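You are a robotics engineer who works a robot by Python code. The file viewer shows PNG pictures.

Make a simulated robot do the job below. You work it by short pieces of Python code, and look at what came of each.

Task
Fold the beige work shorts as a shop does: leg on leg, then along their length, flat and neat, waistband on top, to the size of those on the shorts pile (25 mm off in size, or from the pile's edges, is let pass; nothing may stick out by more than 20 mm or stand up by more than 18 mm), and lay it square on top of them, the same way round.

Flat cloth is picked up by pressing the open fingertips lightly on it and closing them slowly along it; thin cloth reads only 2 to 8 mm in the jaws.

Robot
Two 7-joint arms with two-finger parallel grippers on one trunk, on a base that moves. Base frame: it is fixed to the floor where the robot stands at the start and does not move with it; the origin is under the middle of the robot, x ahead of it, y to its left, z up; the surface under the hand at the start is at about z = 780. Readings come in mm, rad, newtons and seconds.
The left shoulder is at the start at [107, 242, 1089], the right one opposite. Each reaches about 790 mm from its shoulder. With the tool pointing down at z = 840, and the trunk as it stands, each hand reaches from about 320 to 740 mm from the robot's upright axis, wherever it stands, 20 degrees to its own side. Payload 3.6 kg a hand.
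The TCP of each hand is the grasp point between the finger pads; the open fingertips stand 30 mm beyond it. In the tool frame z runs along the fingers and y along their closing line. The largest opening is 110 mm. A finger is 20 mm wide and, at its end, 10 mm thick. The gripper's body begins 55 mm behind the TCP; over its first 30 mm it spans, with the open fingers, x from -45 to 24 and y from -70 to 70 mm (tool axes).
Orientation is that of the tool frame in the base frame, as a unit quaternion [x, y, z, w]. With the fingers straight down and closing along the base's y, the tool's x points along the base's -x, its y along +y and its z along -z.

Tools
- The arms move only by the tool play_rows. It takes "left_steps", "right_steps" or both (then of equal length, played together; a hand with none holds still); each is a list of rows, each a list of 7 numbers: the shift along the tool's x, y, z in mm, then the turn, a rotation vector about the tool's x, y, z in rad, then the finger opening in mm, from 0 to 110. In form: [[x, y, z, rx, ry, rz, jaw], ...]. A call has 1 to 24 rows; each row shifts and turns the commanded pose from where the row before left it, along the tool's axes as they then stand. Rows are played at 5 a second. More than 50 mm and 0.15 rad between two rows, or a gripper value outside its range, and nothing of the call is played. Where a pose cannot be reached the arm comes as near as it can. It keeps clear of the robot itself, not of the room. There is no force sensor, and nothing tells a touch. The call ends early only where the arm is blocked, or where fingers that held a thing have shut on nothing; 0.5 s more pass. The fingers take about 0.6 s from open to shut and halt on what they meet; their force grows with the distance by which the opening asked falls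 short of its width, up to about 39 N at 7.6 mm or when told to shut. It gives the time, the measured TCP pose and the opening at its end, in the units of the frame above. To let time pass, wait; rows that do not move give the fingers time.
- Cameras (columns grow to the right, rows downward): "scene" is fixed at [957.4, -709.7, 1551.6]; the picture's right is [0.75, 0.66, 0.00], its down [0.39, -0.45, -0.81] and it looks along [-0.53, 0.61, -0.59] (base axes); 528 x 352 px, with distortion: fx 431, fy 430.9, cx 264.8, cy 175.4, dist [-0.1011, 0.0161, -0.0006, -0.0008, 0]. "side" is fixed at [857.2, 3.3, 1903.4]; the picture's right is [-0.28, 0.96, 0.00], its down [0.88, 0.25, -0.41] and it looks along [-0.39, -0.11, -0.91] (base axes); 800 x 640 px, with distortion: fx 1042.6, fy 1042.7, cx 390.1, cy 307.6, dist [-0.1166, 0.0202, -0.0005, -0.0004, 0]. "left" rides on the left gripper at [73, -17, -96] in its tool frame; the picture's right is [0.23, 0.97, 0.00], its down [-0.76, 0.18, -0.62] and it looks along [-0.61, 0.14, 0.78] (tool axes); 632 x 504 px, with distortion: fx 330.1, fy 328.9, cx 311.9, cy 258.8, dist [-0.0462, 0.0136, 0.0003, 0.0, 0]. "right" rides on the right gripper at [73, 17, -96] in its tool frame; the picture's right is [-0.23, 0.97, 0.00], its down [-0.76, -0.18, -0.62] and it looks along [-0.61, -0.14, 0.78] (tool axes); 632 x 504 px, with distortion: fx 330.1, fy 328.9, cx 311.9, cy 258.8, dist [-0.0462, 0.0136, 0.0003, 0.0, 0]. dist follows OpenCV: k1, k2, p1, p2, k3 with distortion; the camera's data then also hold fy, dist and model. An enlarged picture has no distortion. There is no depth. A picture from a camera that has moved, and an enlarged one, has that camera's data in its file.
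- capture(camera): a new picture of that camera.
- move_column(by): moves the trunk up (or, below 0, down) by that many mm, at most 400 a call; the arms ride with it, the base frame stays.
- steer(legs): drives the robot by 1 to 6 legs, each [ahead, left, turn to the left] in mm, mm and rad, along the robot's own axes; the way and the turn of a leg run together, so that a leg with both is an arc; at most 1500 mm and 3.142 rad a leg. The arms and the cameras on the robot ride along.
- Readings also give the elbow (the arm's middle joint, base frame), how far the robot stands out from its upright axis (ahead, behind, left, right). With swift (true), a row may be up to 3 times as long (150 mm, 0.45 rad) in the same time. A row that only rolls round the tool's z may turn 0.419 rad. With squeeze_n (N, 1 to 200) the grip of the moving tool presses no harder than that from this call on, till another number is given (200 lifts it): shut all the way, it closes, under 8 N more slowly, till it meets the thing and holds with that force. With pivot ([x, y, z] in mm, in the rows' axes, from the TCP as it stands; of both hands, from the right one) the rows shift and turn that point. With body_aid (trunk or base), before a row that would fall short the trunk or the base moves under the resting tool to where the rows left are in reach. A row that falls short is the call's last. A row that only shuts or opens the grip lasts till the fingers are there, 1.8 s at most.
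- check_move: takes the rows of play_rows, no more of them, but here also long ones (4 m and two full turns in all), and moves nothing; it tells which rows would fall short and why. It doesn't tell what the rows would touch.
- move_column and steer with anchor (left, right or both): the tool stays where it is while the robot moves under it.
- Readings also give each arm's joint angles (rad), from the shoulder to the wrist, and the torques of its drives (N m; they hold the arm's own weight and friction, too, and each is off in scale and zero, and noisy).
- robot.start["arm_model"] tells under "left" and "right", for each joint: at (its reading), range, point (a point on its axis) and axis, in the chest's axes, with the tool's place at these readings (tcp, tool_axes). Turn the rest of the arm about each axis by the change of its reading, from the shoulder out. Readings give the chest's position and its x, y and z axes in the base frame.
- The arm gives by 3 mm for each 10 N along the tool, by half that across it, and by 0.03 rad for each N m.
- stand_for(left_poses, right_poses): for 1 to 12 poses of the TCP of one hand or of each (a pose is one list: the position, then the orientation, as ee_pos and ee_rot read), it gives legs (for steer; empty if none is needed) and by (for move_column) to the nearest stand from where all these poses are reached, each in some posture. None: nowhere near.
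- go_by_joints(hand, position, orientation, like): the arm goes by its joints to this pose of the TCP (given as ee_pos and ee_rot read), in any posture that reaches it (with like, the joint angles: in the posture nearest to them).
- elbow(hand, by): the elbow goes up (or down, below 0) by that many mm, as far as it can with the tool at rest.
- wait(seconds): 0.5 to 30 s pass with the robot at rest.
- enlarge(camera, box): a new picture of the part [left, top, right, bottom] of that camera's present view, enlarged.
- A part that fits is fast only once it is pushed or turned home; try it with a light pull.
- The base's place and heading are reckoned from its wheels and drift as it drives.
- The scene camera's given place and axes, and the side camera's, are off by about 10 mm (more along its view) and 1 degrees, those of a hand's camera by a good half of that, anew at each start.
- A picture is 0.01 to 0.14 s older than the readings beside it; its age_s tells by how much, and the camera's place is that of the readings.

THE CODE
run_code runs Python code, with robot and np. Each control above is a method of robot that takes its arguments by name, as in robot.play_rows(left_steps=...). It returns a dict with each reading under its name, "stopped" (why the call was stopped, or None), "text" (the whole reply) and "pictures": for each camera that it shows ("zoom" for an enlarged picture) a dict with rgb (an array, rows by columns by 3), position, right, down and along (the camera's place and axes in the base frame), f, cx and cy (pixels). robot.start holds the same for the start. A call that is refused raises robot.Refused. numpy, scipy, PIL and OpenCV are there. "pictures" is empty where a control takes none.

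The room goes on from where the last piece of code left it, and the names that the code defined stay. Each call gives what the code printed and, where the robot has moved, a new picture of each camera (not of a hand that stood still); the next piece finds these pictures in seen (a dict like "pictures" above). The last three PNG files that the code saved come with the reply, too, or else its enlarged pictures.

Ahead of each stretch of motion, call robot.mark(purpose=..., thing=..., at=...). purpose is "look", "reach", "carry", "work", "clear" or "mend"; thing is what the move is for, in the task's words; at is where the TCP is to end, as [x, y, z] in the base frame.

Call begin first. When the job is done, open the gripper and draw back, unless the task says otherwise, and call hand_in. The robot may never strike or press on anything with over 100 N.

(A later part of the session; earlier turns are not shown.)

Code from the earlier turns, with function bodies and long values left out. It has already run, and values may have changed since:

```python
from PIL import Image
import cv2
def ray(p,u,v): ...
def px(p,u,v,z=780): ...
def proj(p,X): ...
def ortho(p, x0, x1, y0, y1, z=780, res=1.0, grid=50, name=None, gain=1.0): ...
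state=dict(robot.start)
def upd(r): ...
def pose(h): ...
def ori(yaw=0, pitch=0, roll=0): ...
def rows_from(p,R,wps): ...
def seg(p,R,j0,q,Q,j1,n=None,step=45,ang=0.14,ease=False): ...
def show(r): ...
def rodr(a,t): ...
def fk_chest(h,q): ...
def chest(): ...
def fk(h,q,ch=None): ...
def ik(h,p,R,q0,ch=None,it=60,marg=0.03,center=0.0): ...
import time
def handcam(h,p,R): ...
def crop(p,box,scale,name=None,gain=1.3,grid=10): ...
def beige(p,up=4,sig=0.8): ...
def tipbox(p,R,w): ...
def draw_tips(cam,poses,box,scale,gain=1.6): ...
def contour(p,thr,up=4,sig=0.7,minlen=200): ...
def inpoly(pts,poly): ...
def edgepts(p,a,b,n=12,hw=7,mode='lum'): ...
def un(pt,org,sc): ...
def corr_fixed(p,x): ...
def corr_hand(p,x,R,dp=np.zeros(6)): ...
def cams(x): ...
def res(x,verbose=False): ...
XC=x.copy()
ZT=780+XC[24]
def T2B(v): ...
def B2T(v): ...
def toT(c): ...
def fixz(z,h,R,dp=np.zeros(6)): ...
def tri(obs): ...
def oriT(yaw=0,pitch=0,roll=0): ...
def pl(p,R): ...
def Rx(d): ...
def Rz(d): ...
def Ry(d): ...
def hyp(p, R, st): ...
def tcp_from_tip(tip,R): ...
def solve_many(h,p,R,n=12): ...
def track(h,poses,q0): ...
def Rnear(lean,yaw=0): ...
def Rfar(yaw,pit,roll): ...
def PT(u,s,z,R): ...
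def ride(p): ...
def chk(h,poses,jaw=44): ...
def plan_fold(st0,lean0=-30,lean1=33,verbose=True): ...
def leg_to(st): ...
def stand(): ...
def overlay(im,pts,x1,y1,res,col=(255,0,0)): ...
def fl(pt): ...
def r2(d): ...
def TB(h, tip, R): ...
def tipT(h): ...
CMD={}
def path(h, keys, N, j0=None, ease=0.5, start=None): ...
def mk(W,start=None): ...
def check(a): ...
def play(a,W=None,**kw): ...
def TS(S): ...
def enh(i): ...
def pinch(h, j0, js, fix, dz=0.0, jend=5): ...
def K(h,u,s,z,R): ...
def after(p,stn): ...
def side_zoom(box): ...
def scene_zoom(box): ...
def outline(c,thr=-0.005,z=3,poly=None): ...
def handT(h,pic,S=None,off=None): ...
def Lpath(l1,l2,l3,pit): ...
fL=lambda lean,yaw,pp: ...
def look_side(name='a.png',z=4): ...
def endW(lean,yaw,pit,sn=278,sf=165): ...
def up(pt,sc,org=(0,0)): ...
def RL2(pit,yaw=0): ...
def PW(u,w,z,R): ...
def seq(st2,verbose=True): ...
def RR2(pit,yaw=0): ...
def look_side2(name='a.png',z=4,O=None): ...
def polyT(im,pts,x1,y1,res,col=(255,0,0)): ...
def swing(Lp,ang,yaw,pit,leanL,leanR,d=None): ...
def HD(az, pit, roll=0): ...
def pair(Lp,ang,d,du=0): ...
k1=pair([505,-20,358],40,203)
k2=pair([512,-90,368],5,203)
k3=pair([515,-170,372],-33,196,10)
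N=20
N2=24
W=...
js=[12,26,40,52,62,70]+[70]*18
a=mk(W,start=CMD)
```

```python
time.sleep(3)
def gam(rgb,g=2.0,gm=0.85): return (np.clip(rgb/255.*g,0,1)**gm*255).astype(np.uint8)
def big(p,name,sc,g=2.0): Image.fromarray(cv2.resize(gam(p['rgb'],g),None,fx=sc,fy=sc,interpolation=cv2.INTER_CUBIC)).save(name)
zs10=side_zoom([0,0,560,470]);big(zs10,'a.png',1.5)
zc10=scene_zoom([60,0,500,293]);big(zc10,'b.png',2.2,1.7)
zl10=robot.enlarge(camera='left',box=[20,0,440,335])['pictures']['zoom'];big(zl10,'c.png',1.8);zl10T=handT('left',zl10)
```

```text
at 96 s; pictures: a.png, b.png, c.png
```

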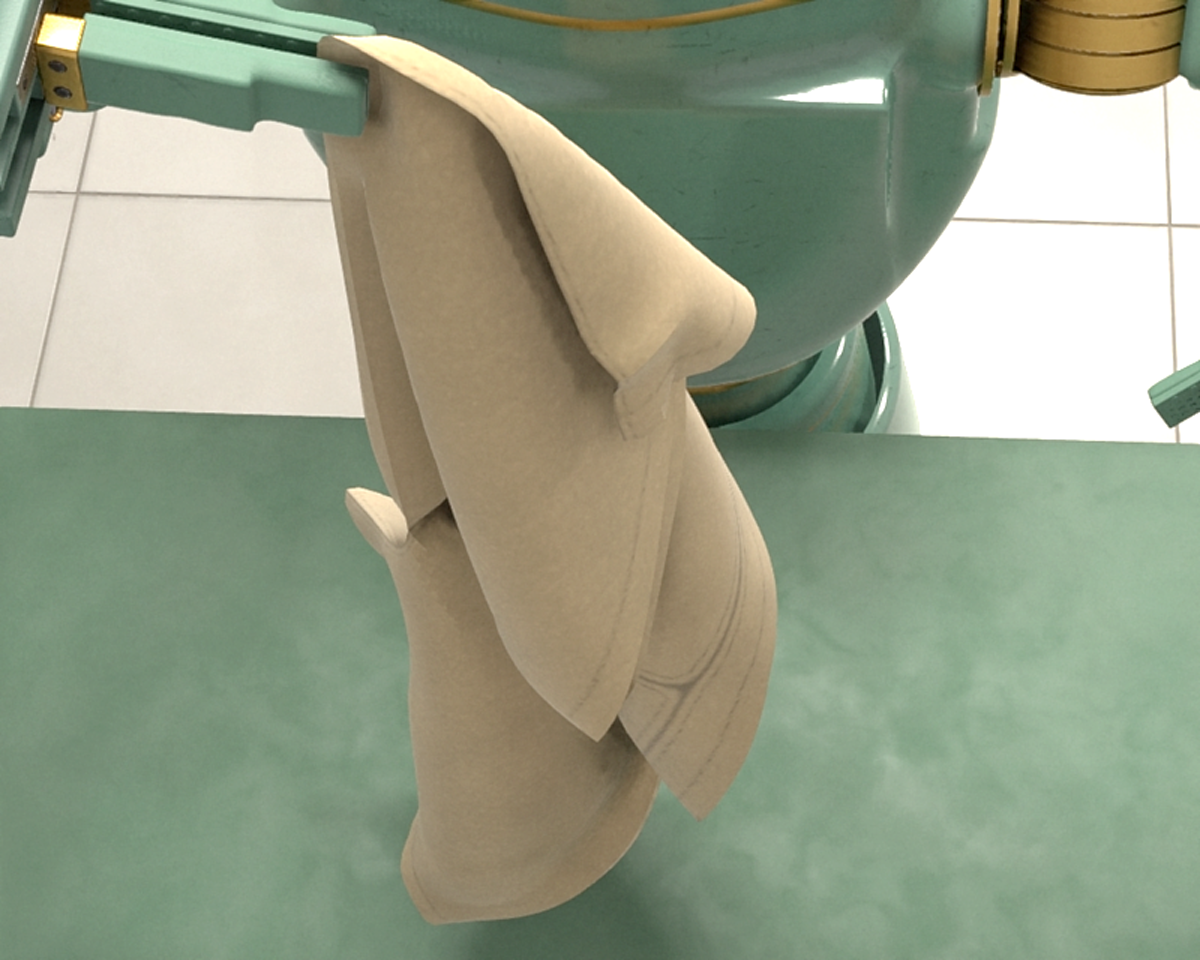

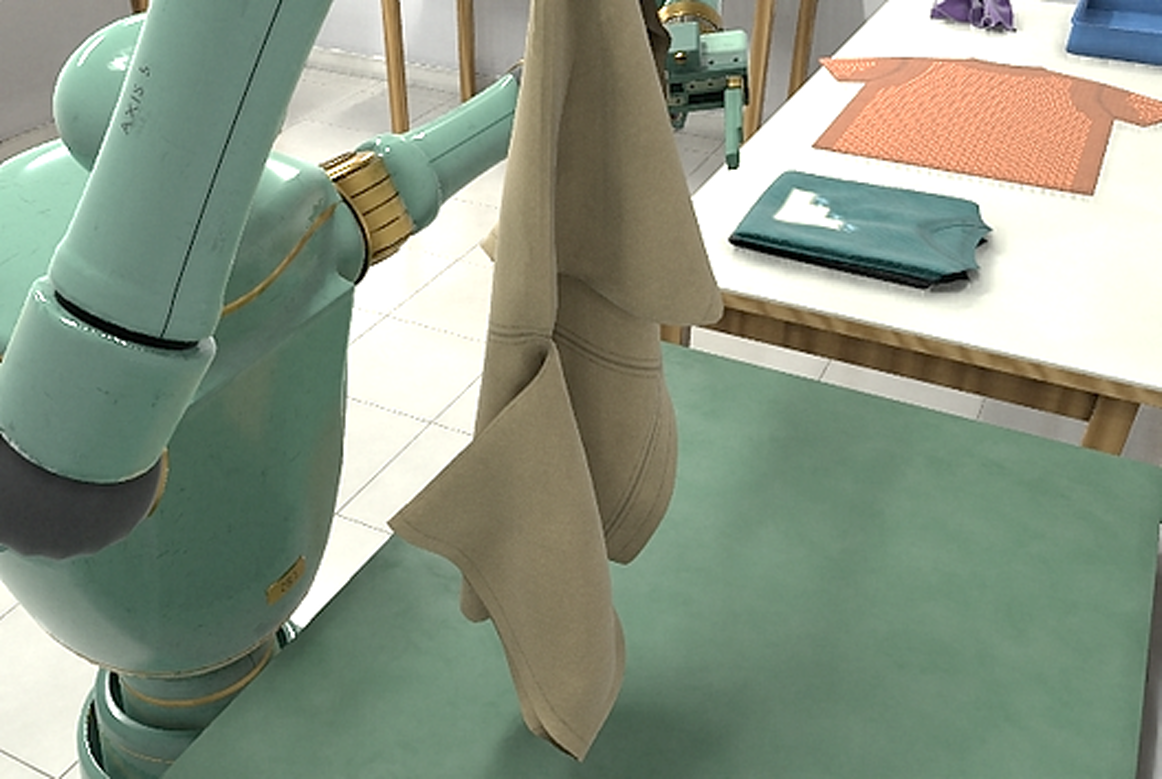

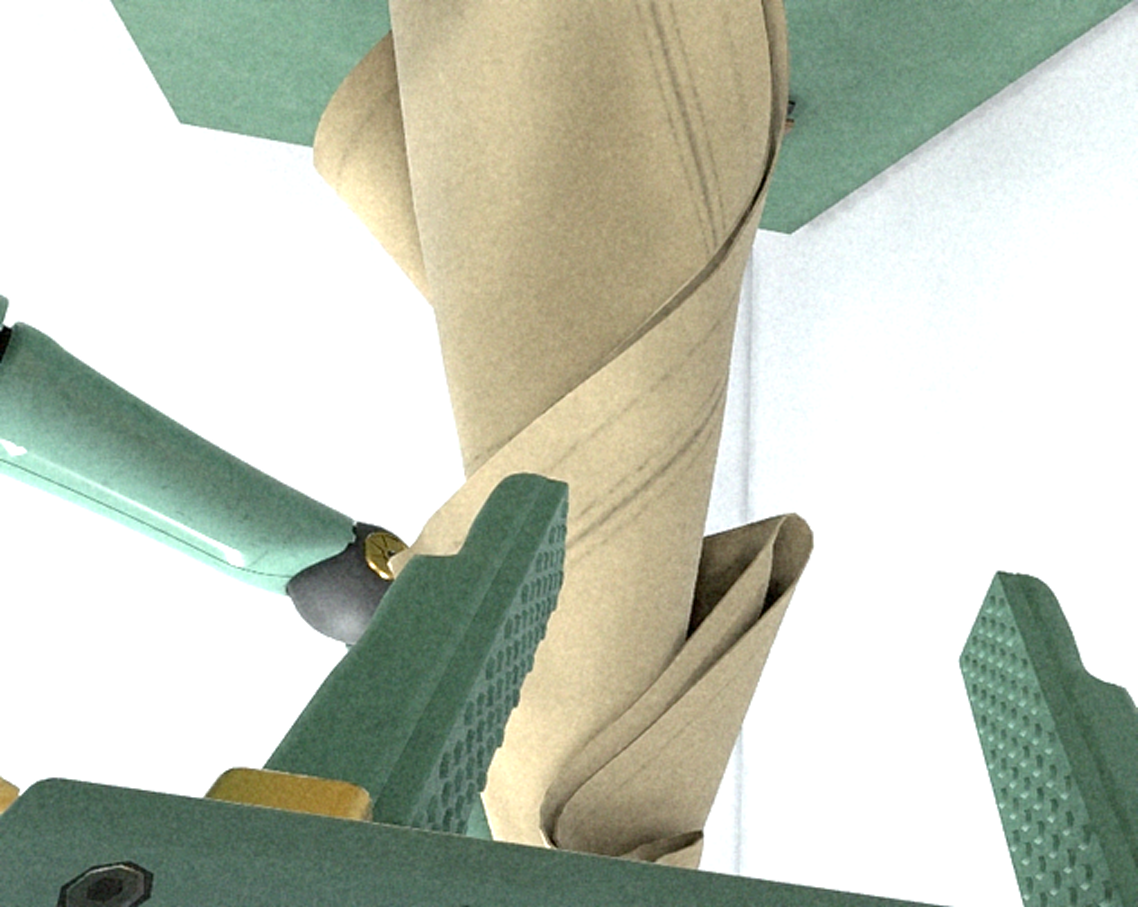

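```python
zs11=side_zoom([270,270,430,398+0]);zc11=scene_zoom([255,140,375,220])
big(zs11,'a.png',1.3);big(zc11,'b.png',2.0,1.7)
for n,obs in[('low waist corner',[(zs10,up((700,818),1.5)),(zc10,up((625,563),2.2))]),('outer waist corner',[(zl10T,up((393,570),1.8)),(zc10,up((483,245),2.2))]),
 ('outer leg inseam corner',[(zs10,up((598,741),1.5)),(zc10,up((720,319),2.2))]),('low hem corner',[(zs10,up((432,923),1.5)),(zc10,up((582,761),2.2))]),('low inseam corner',[(zs10,up((352,490),1.5)),(zc10,up((389,523),2.2))])]:
    X,e=tri(obs);print(n,(X-[0,0,ZT]).round(1),e)
```

```text
low waist corner [ 499.5 -278.3  140.6] [np.float64(0.7), np.float64(0.3)]
outer waist corner [ 388.2 -311.   426. ] [np.float64(2.3), np.float64(1.1)]
outer leg inseam corner [ 561.8 -297.   403.6] [np.float64(3.1), np.float64(1.2)]
low hem corner [ 532.3 -422.4   58. ] [np.float64(3.6), np.float64(1.6)]
low inseam corner [ 382.6 -441.6  260.7] [np.float64(3.7), np.float64(1.6)]
at 97 s; pictures: a.png, b.png
```

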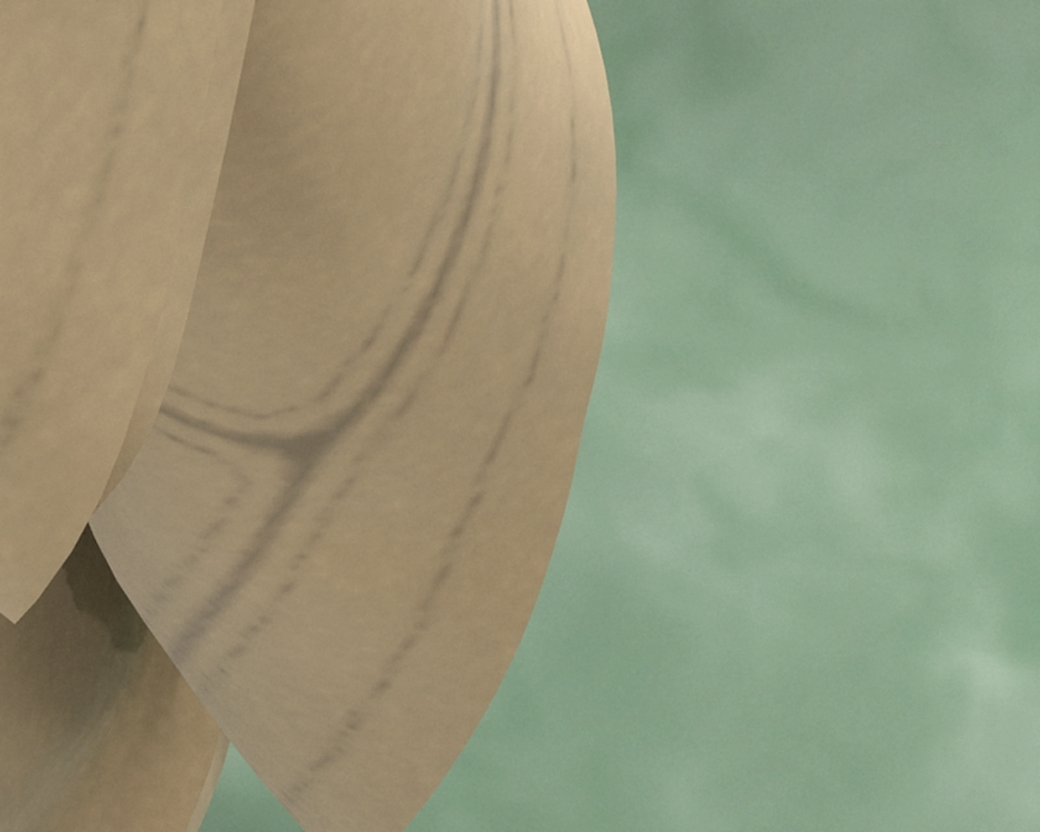

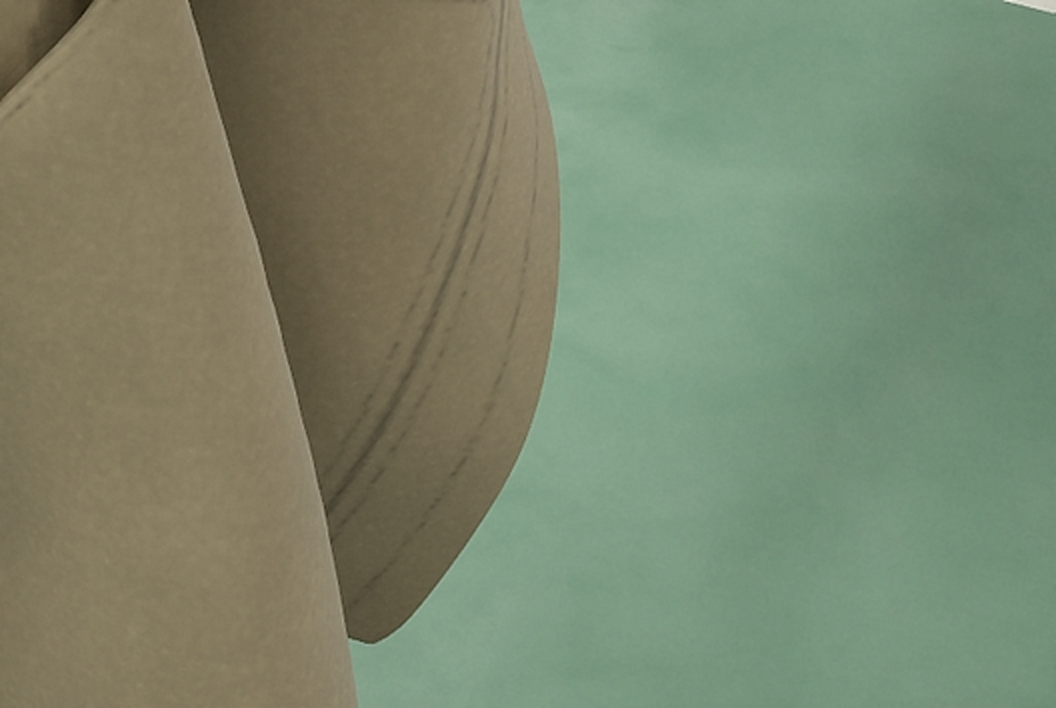

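```python
zc12=scene_zoom([205,55,293,114+0]);zl12=robot.enlarge(camera='left',box=[120,100,320,320])['pictures']['zoom'];zl12T=handT('left',zl12)
big(zc12,'a.png',1.6,1.7);big(zl12,'b.png',1.8)
print(zl12T['position']-[0,0,ZT])
for pt in[(470,475),(560,405),(640,335),(720,255),(765,185)]:
    print(pt,[ (zl10T['position']+ray(zl10T,*up(pt,1.8))[0]*t-[0,0,ZT]).round().tolist() for t in(280,320,360)])
X,e=tri([(zs11,up((310,450),1.3)),(zc10,up((662,372),2.2))]);print('junction',X-[0,0,ZT],e)
```

```text
[392.642  64.117 399.388]
(470, 475) [[412.0, -243.0, 391.0], [415.0, -287.0, 390.0], [418.0, -331.0, 389.0]]
(560, 405) [[440.0, -236.0, 367.0], [447.0, -279.0, 363.0], [454.0, -322.0, 358.0]]
(640, 335) [[465.0, -231.0, 344.0], [476.0, -273.0, 336.0], [486.0, -315.0, 328.0]]
(720, 255) [[490.0, -226.0, 317.0], [504.0, -267.0, 306.0], [518.0, -309.0, 294.0]]
(765, 185) [[505.0, -225.0, 294.0], [521.0, -266.0, 279.0], [537.0, -307.0, 264.0]]
junction [ 514.567 -273.049  335.016] [np.float64(13.9), np.float64(1.4)]
at 97 s; pictures: a.png, b.png
```

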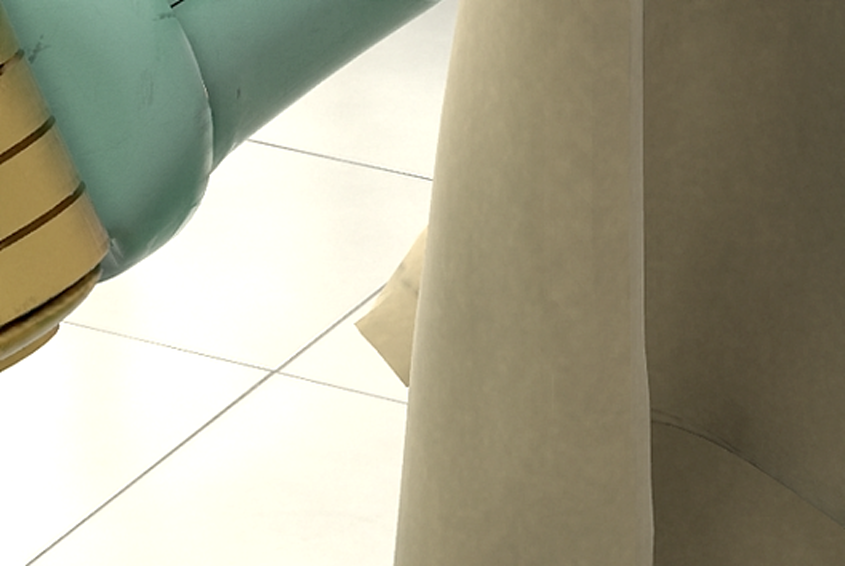

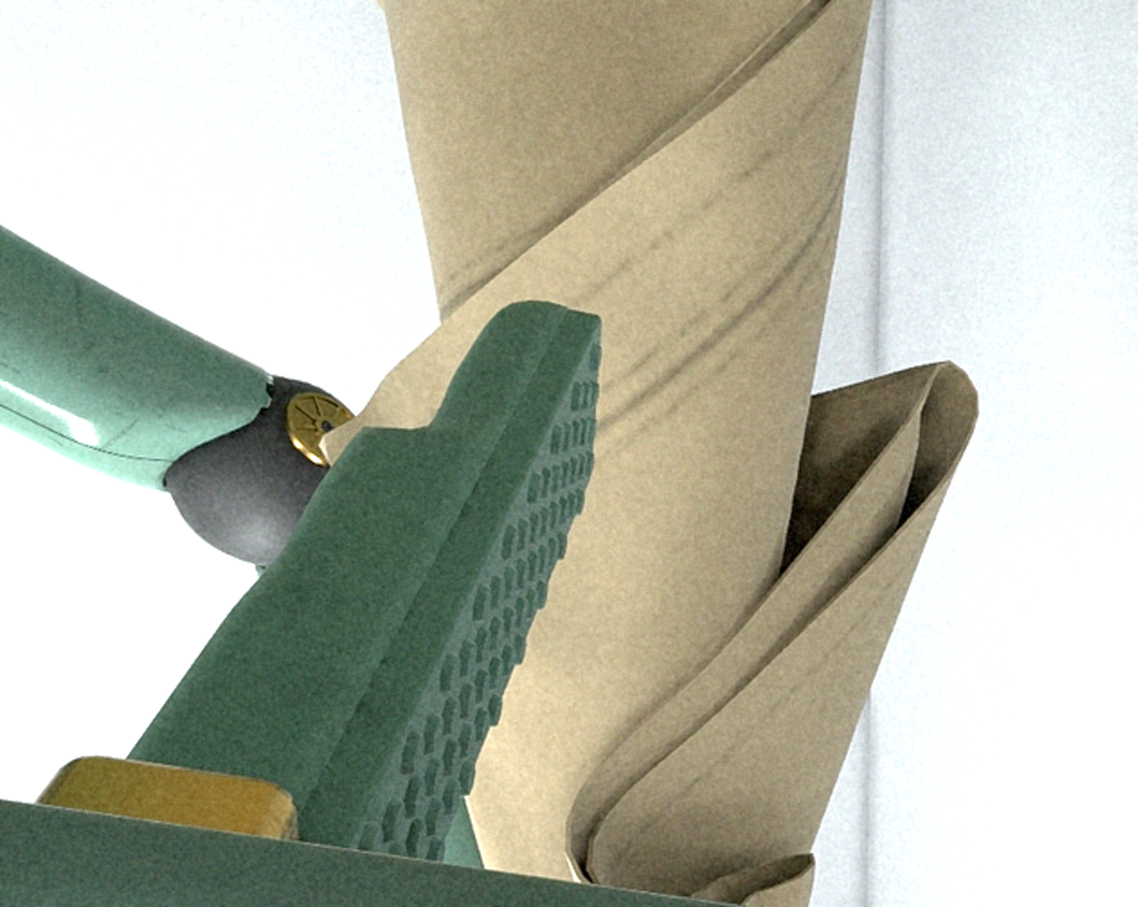

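```python
N=18
for az,pit in[(-65,62),(-60,65),(-55,65)]:
    W={'right':path('right',[(0.5,*TB('right',[520,-340,655],HD(42,73)),0),(1,*TB('right',[560,-345,635],HD(-6,66)),0)],N,ease=0.6,start=CMD['right']),
       'left':path('left',[(1,*TB('left',[540,-165,440],ori(az,pit)),70)],N,ease=0.6,start=CMD['left'])}
    a=mk(W,start=CMD)
    for h in W: print(h,*track(h,[(p,R) for p,R,_ in W[h]][2::3],state[h+'_joint angles'])[-1])
    if check(a):
        robot.mark(purpose='mend',thing='beige work shorts (waist corner to the left hand)',at=[float(v) for v in W['left'][-1][0]])
        r=play(a,W);break
```

```text
right 18 max step 6.0 0.124
left 18 max step 10.0 0.015
right [ 2.86  0.03 -1.62  1.04 -2.29  1.89  0.45] 0.0 0.0 [ 392. -475. 1359.]
left [ 2.02  0.98 -1.05  1.72  2.49 -1.39  0.16] 0.0 0.0 [ 244.  219. 1142.]
every row is in reach
stopped None t 100.8 chest [165.2, -303.7, 1094.2]
right tip [ 559.3 -344.5  635.9] width 3.4 q [2.869, 0.031, -1.628, 1.04, -2.288, 1.89, 0.457] tau [11.66, 5.68, 3.29, -5.4, -1.12, -1.25, -0.1]
   off from aim [-0.8  0.5  0.7] [-0.    -0.006 -0.003]
left tip [ 540.5 -165.9  440.1] width 70.2 q [2.295, 1.033, -1.428, 1.724, 2.618, -1.213, -0.017] tau [14.96, -4.45, 4.24, -0.32, 0.14, 0.8, -0.04]
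   off from aim [ 0.5 -0.8  0. ] [-0.    -0.006 -0.005]
at 101 s; pictures: scene, right, left, side
```

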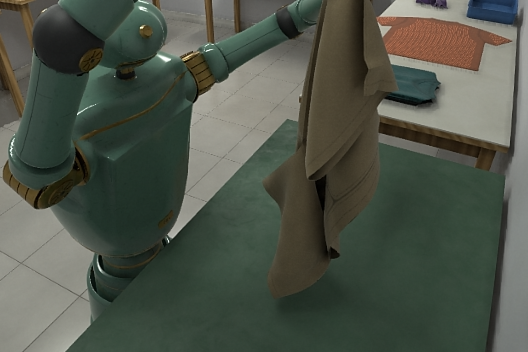

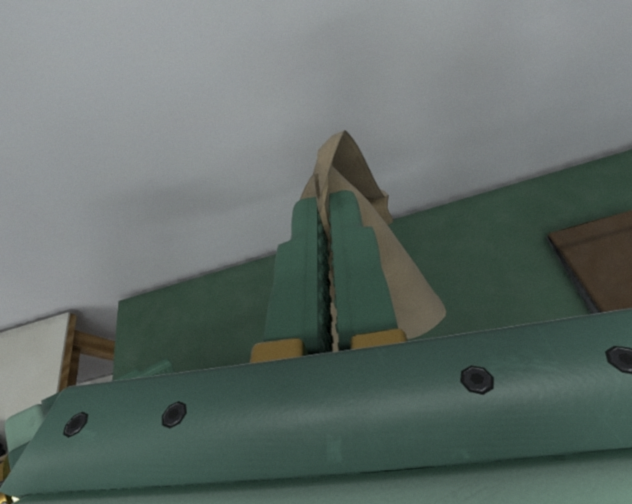

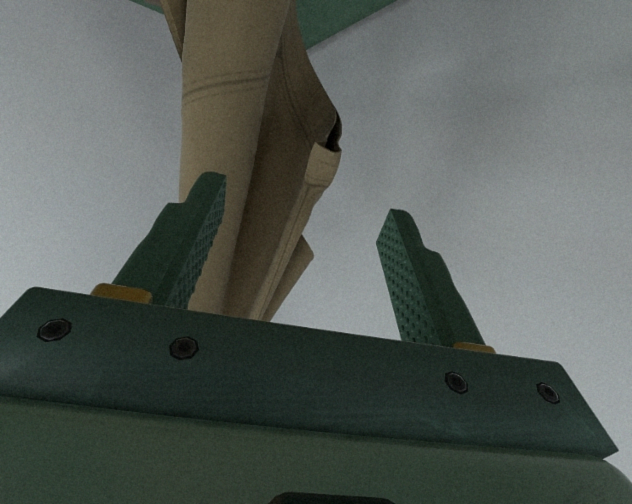

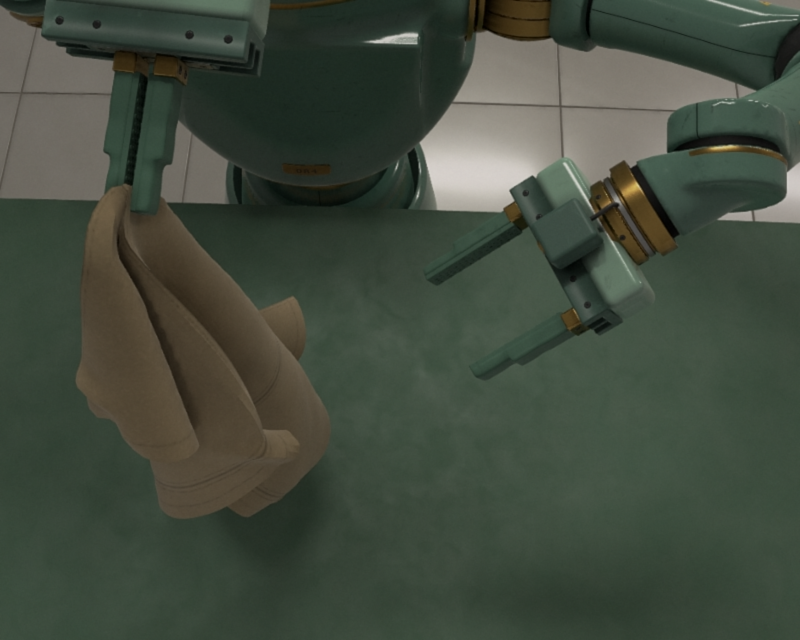

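```python
time.sleep(3.5)
zs13=side_zoom([180,380,340,508]);zl13=robot.enlarge(camera='left',box=[240,70,400,230])['pictures']['zoom'];zl13T=handT('left',zl13);zc13=scene_zoom([330,40,440,150])
big(zs13,'a.png',1.3);big(zl13,'b.png',1.7,2.4);big(zc13,'c.png',2,1.7)
```

```text
at 105 s; pictures: a.png, b.png, c.png
```

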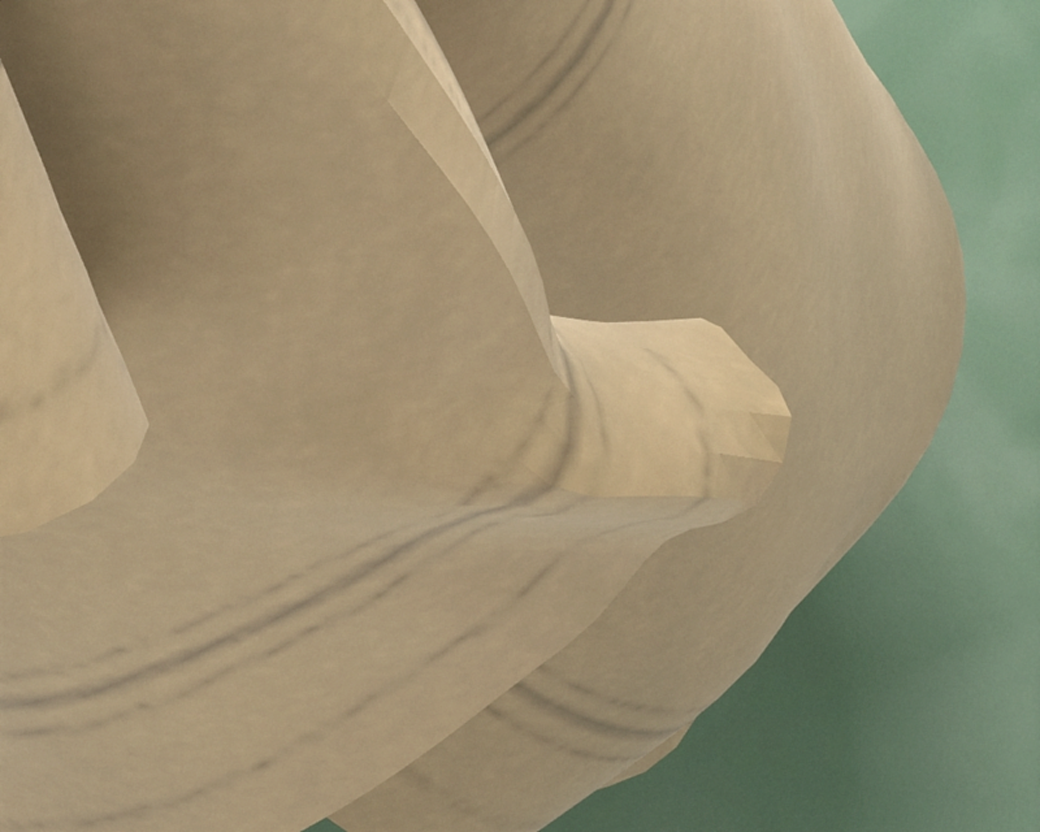

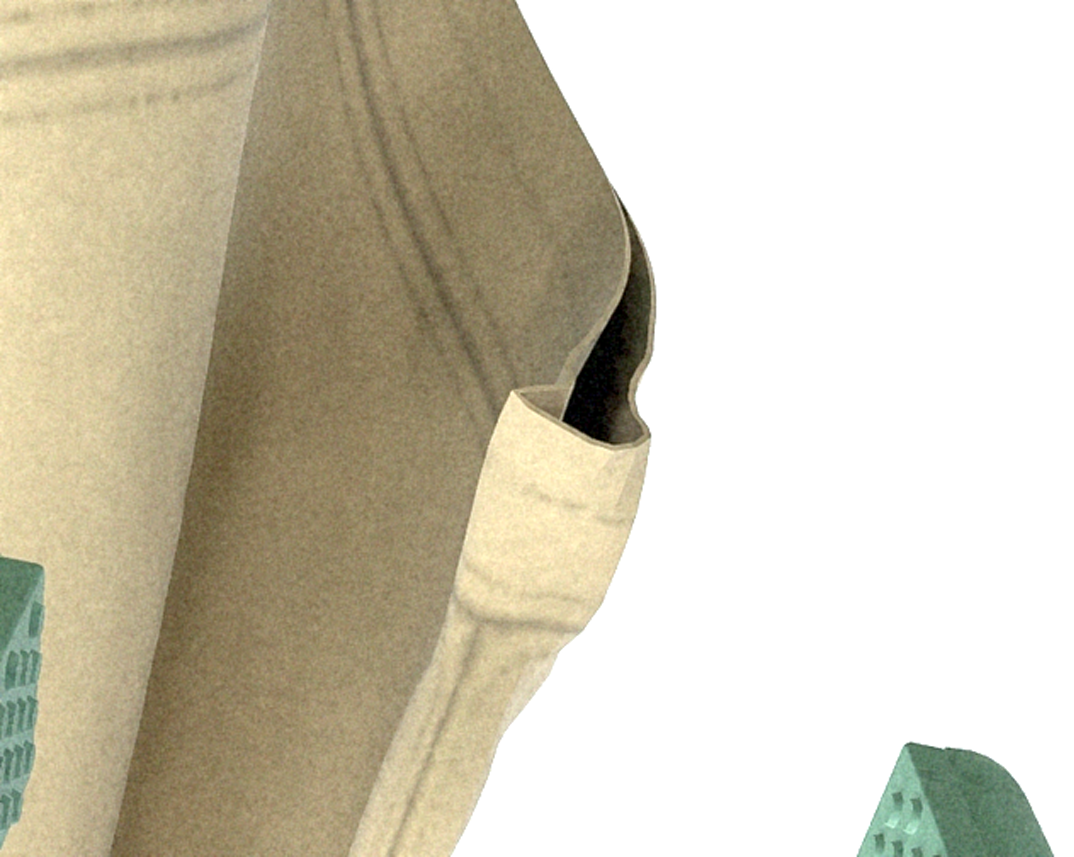

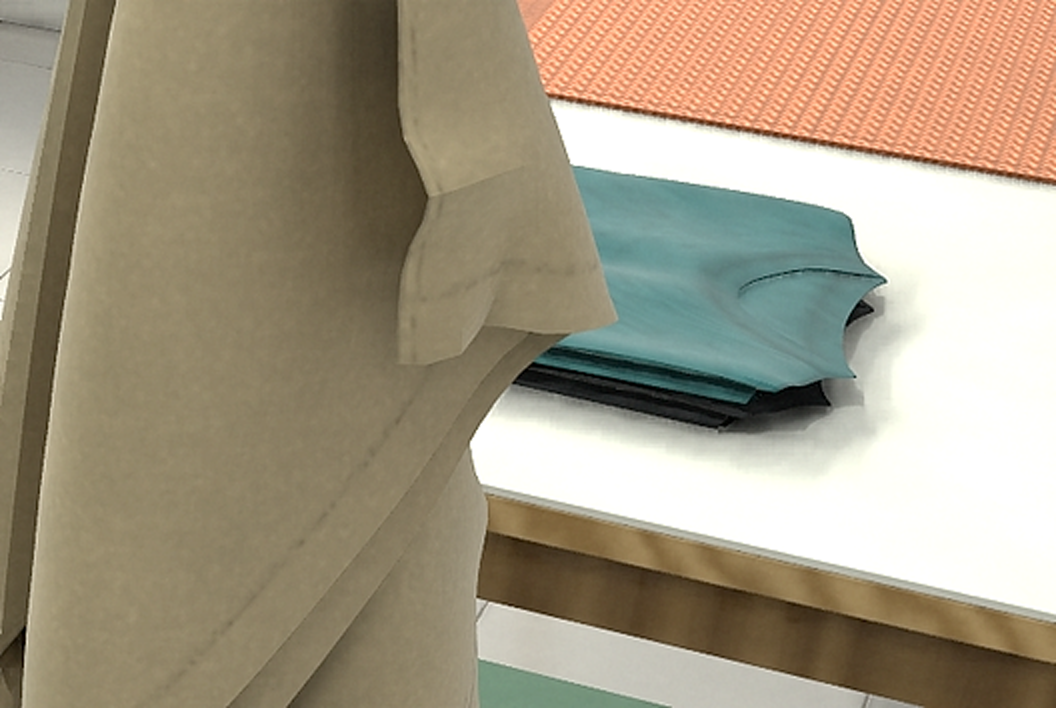

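```python
pc={}
for c in ['scene','side','left','right']:
    pc[c]=robot.capture(camera=c)['pictures'][c]
big(pc['side'],'a.png',1.3,1.5);big(pc['left'],'b.png',1.7,1.5);big(pc['scene'],'c.png',2.2,1.5)
```

```text
at 105 s; pictures: a.png, b.png, c.png
```

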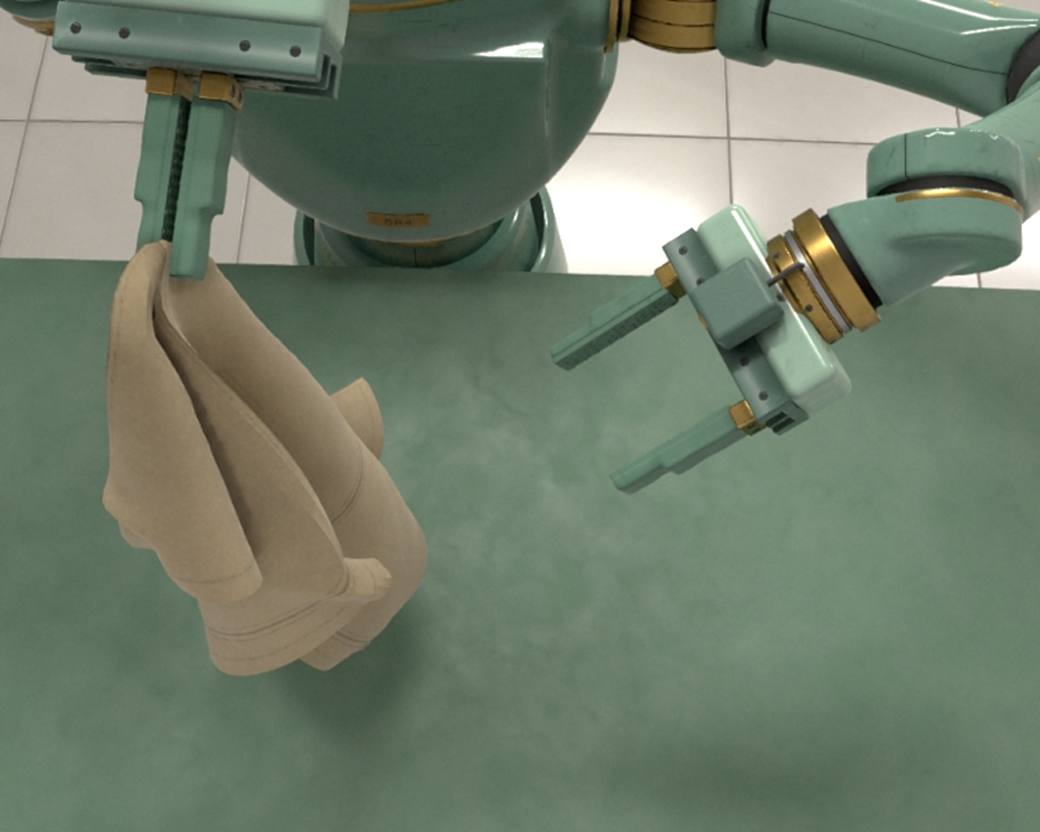

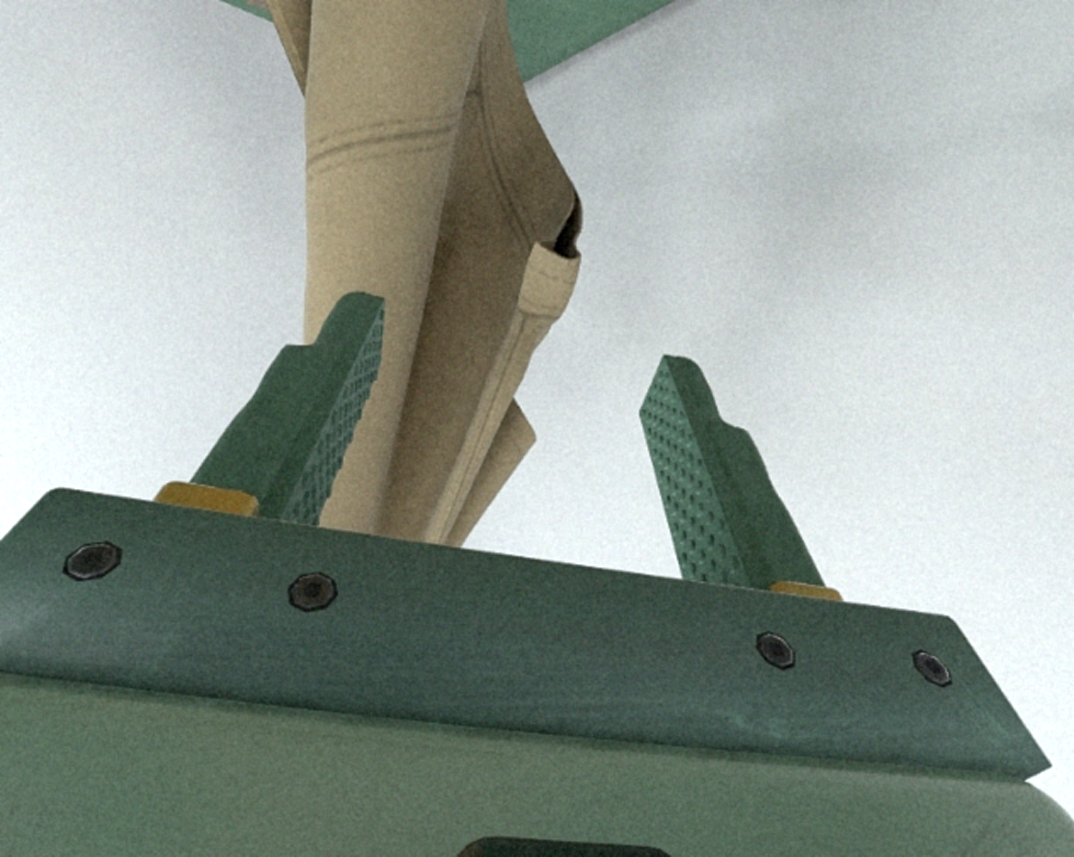

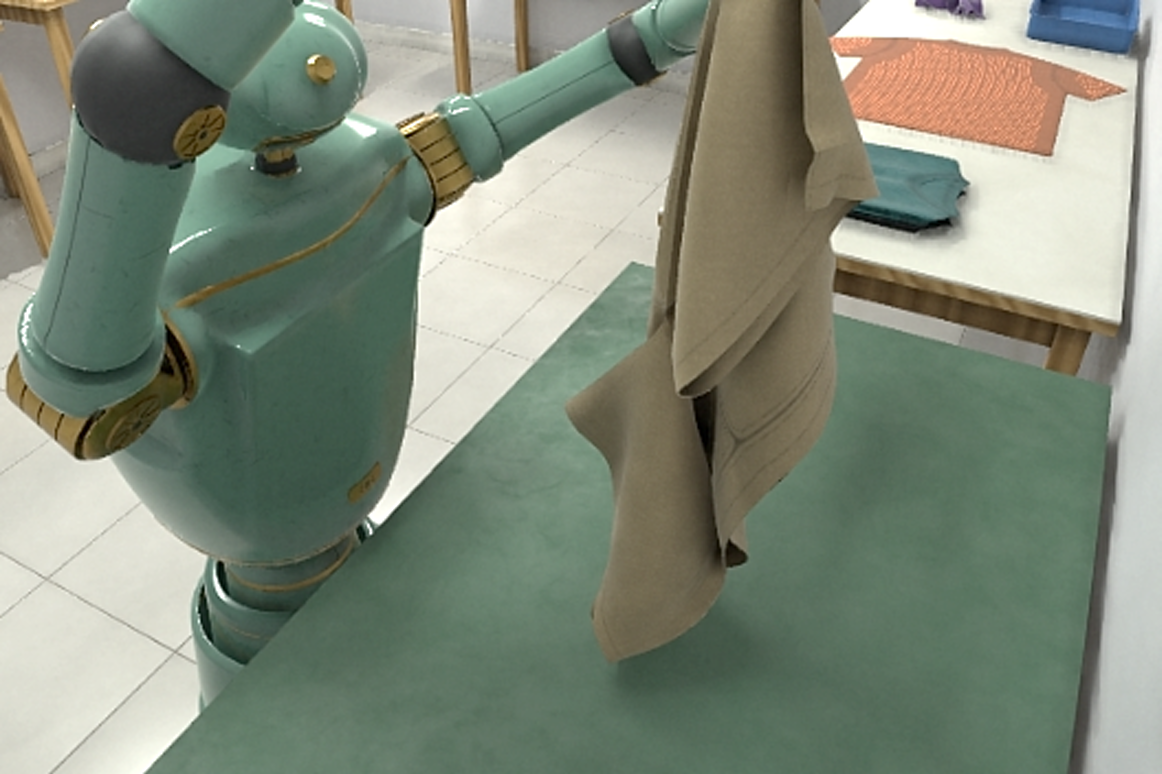

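```python
for nm,a,b in [('c1',(700,318),(512,390)),('c2',(790,415),(650,435)),('c1x',(700,318),(650,435)),('c2x',(790,415),(512,390)),('s1',(555,320),(455,600)),('s2',(570,420),(585,630)),('top',(660,545),(615,190))]:
    X,e=tri([(zs13,up(a,1.3)),(zl13T,up(b,1.7))]);print(nm,(X-[0,0,ZT]).round(),e)
big(zs13,'a.png',1.3,1.5);big(zl13T,'b.png',1.7,1.5)
print(zs13['rgb'].shape,zl13T['rgb'].shape,zs13['position'],zl13T['position'])
```

```text
c1 [ 606. -286.  387.] [np.float64(2.6), np.float64(1.2)]
c2 [ 620. -273.  391.] [np.float64(23.7), np.float64(12.9)]
c1x [ 616. -279.  393.] [np.float64(73.8), np.float64(40.4)]
c2x [ 610. -279.  386.] [np.float64(46.9), np.float64(26.6)]
s1 [ 614. -300.  419.] [np.float64(17.1), np.float64(8.7)]
s2 [ 630. -294.  421.] [np.float64(22.5), np.float64(10.6)]
top [ 622. -293.  351.] [np.float64(1.9), np.float64(1.3)]
(640, 800, 3) (504, 632, 3) [ 829.604 -202.229 1903.404] [ 465.834  -38.998 1216.345]
at 105 s; pictures: a.png, b.png
```

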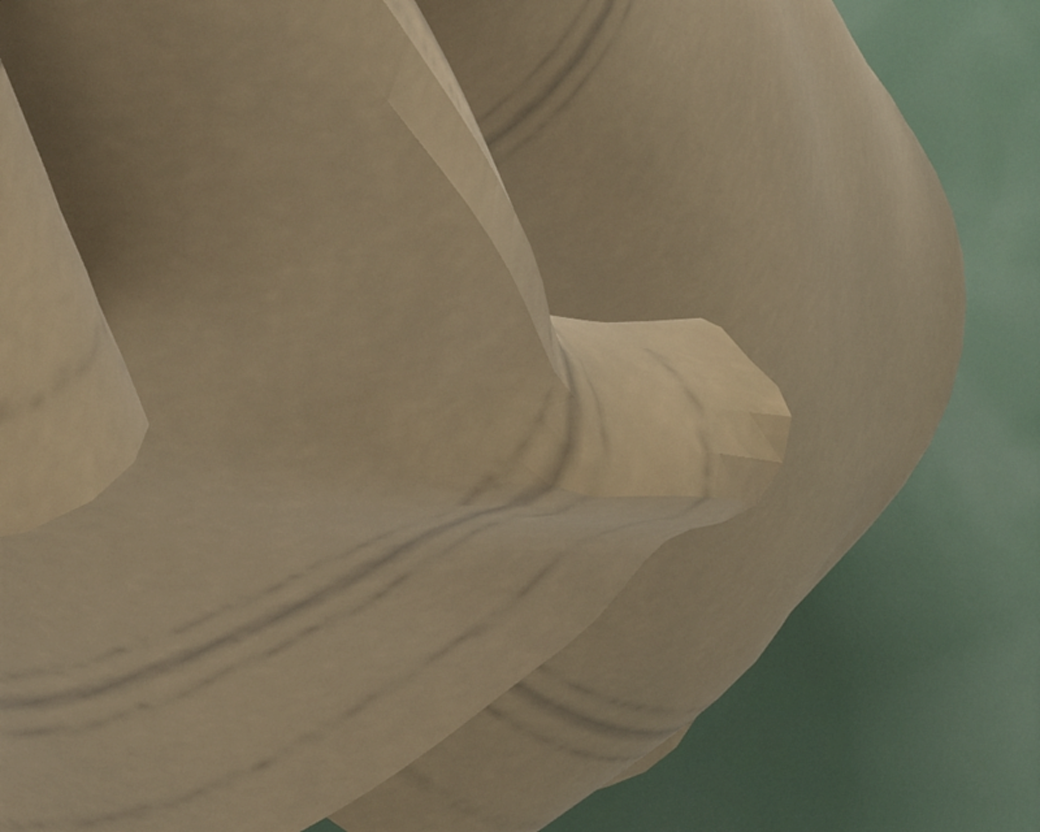

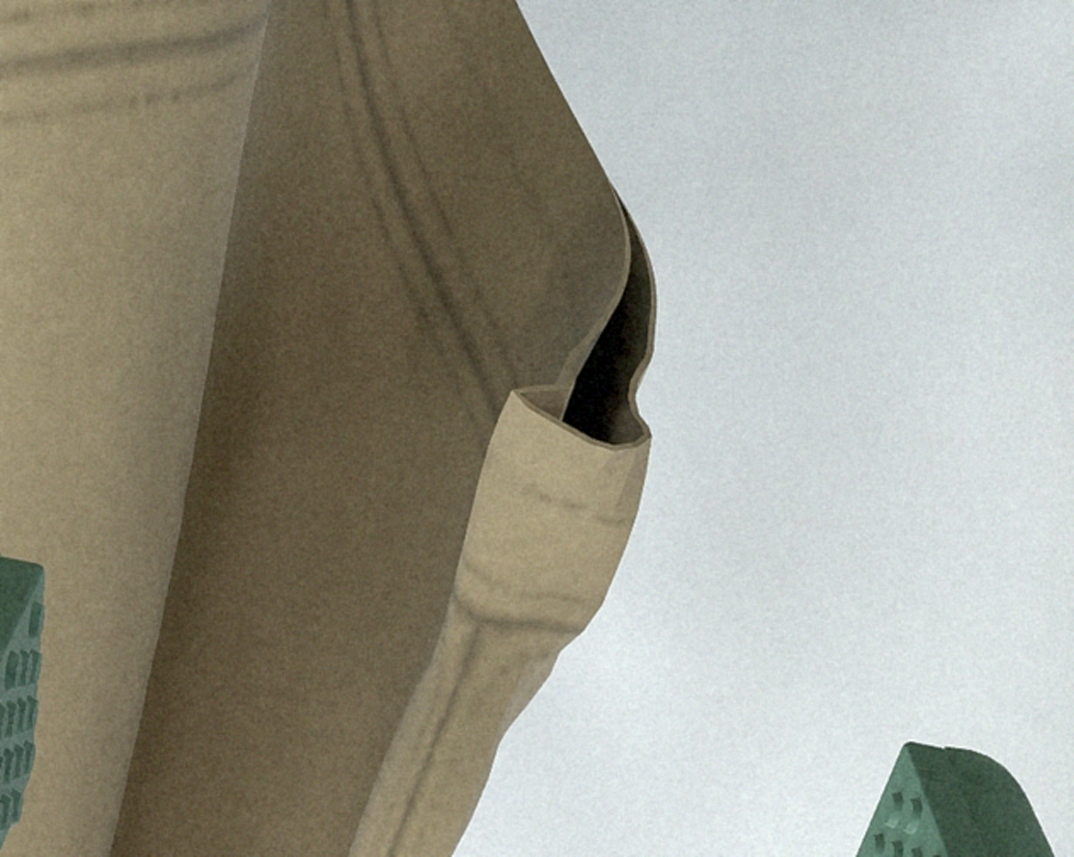

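```python
def densify(pts,n=40):
    pts=np.array(pts,float);out=[]
    for a,b in zip(pts[:-1],pts[1:]):
        for t in np.linspace(0,1,n,endpoint=False): out.append(a+(b-a)*t)
    out.append(pts[-1]);return np.array(out)
def match(c1,p1,c2,curve):
    best=None
    for q in curve:
        X,e=tri([(c1,p1),(c2,q)])
        if best is None or sum(e)<best[0]: best=(sum(e),X,q)
    return best
S_edge=densify([up(p,1.3) for p in [(700,318),(722,328),(778,385),(790,415),(780,465),(745,510),(690,530),(660,545),(610,610),(470,715),(330,820)]],15)
for p in [(512,390),(560,425),(610,447),(650,435),(632,400),(652,355),(655,290),(620,200),(570,100),(515,0)]:
    e,X,q=match(zl13T,up(p,1.7),zs13,S_edge);print(p,(X-[0,0,ZT]).round(),round(e,1),(q*1.3).round())
S_seam=densify([up(p,1.3) for p in [(552,318),(572,380),(573,440),(545,490),(430,540),(300,610),(0,705)]],15)
for p in [(455,600),(500,622),(585,630)]:
    e,X,q=match(zl13T,up(p,1.7),zs13,S_seam);print('seam',p,(X-[0,0,ZT]).round(),round(e,1),(q*1.3).round())
sT=toT(corr_fixed(pc['side'],XC[0:6]));cT=toT(corr_fixed(pc['scene'],XC[6:12]));lT=toT(handT('left',pc['left']))
print(lT['position'])
zc=scene_zoom([250,40,430,200]);big(zc,'c.png',2.2,1.6)
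zs=side_zoom([50,330,350,540]);big(zs,'a.png',1.3,1.6)
```

```text
(512, 390) [ 606. -285.  387.] 0.3 [707. 321.]
(560, 425) [ 612. -279.  391.] 1.0 [755. 362.]
(610, 447) [ 619. -275.  393.] 0.4 [789. 422.]
(650, 435) [ 638. -293.  386.] 0.5 [617. 601.]
(632, 400) [ 630. -289.  382.] 0.3 [668. 541.]
(652, 355) [ 644. -306.  371.] 0.2 [517. 680.]
(655, 290) [ 653. -323.  355.] 0.3 [377. 785.]
(620, 200) [ 622. -292.  353.] 0.3 [670. 540.]
(570, 100) [ 603. -280.  346.] 0.4 [784. 401.]
(515, 0) [ 594. -286.  334.] 0.8 [748. 354.]
seam (455, 600) [ 613. -300.  419.] 24.0 [552. 318.]
seam (500, 622) [ 619. -297.  422.] 1.1 [560. 343.]
seam (585, 630) [ 636. -298.  420.] 6.0 [545. 490.]
[ 442.036 -152.075 1216.345]
at 105 s; pictures: c.png, a.png
```

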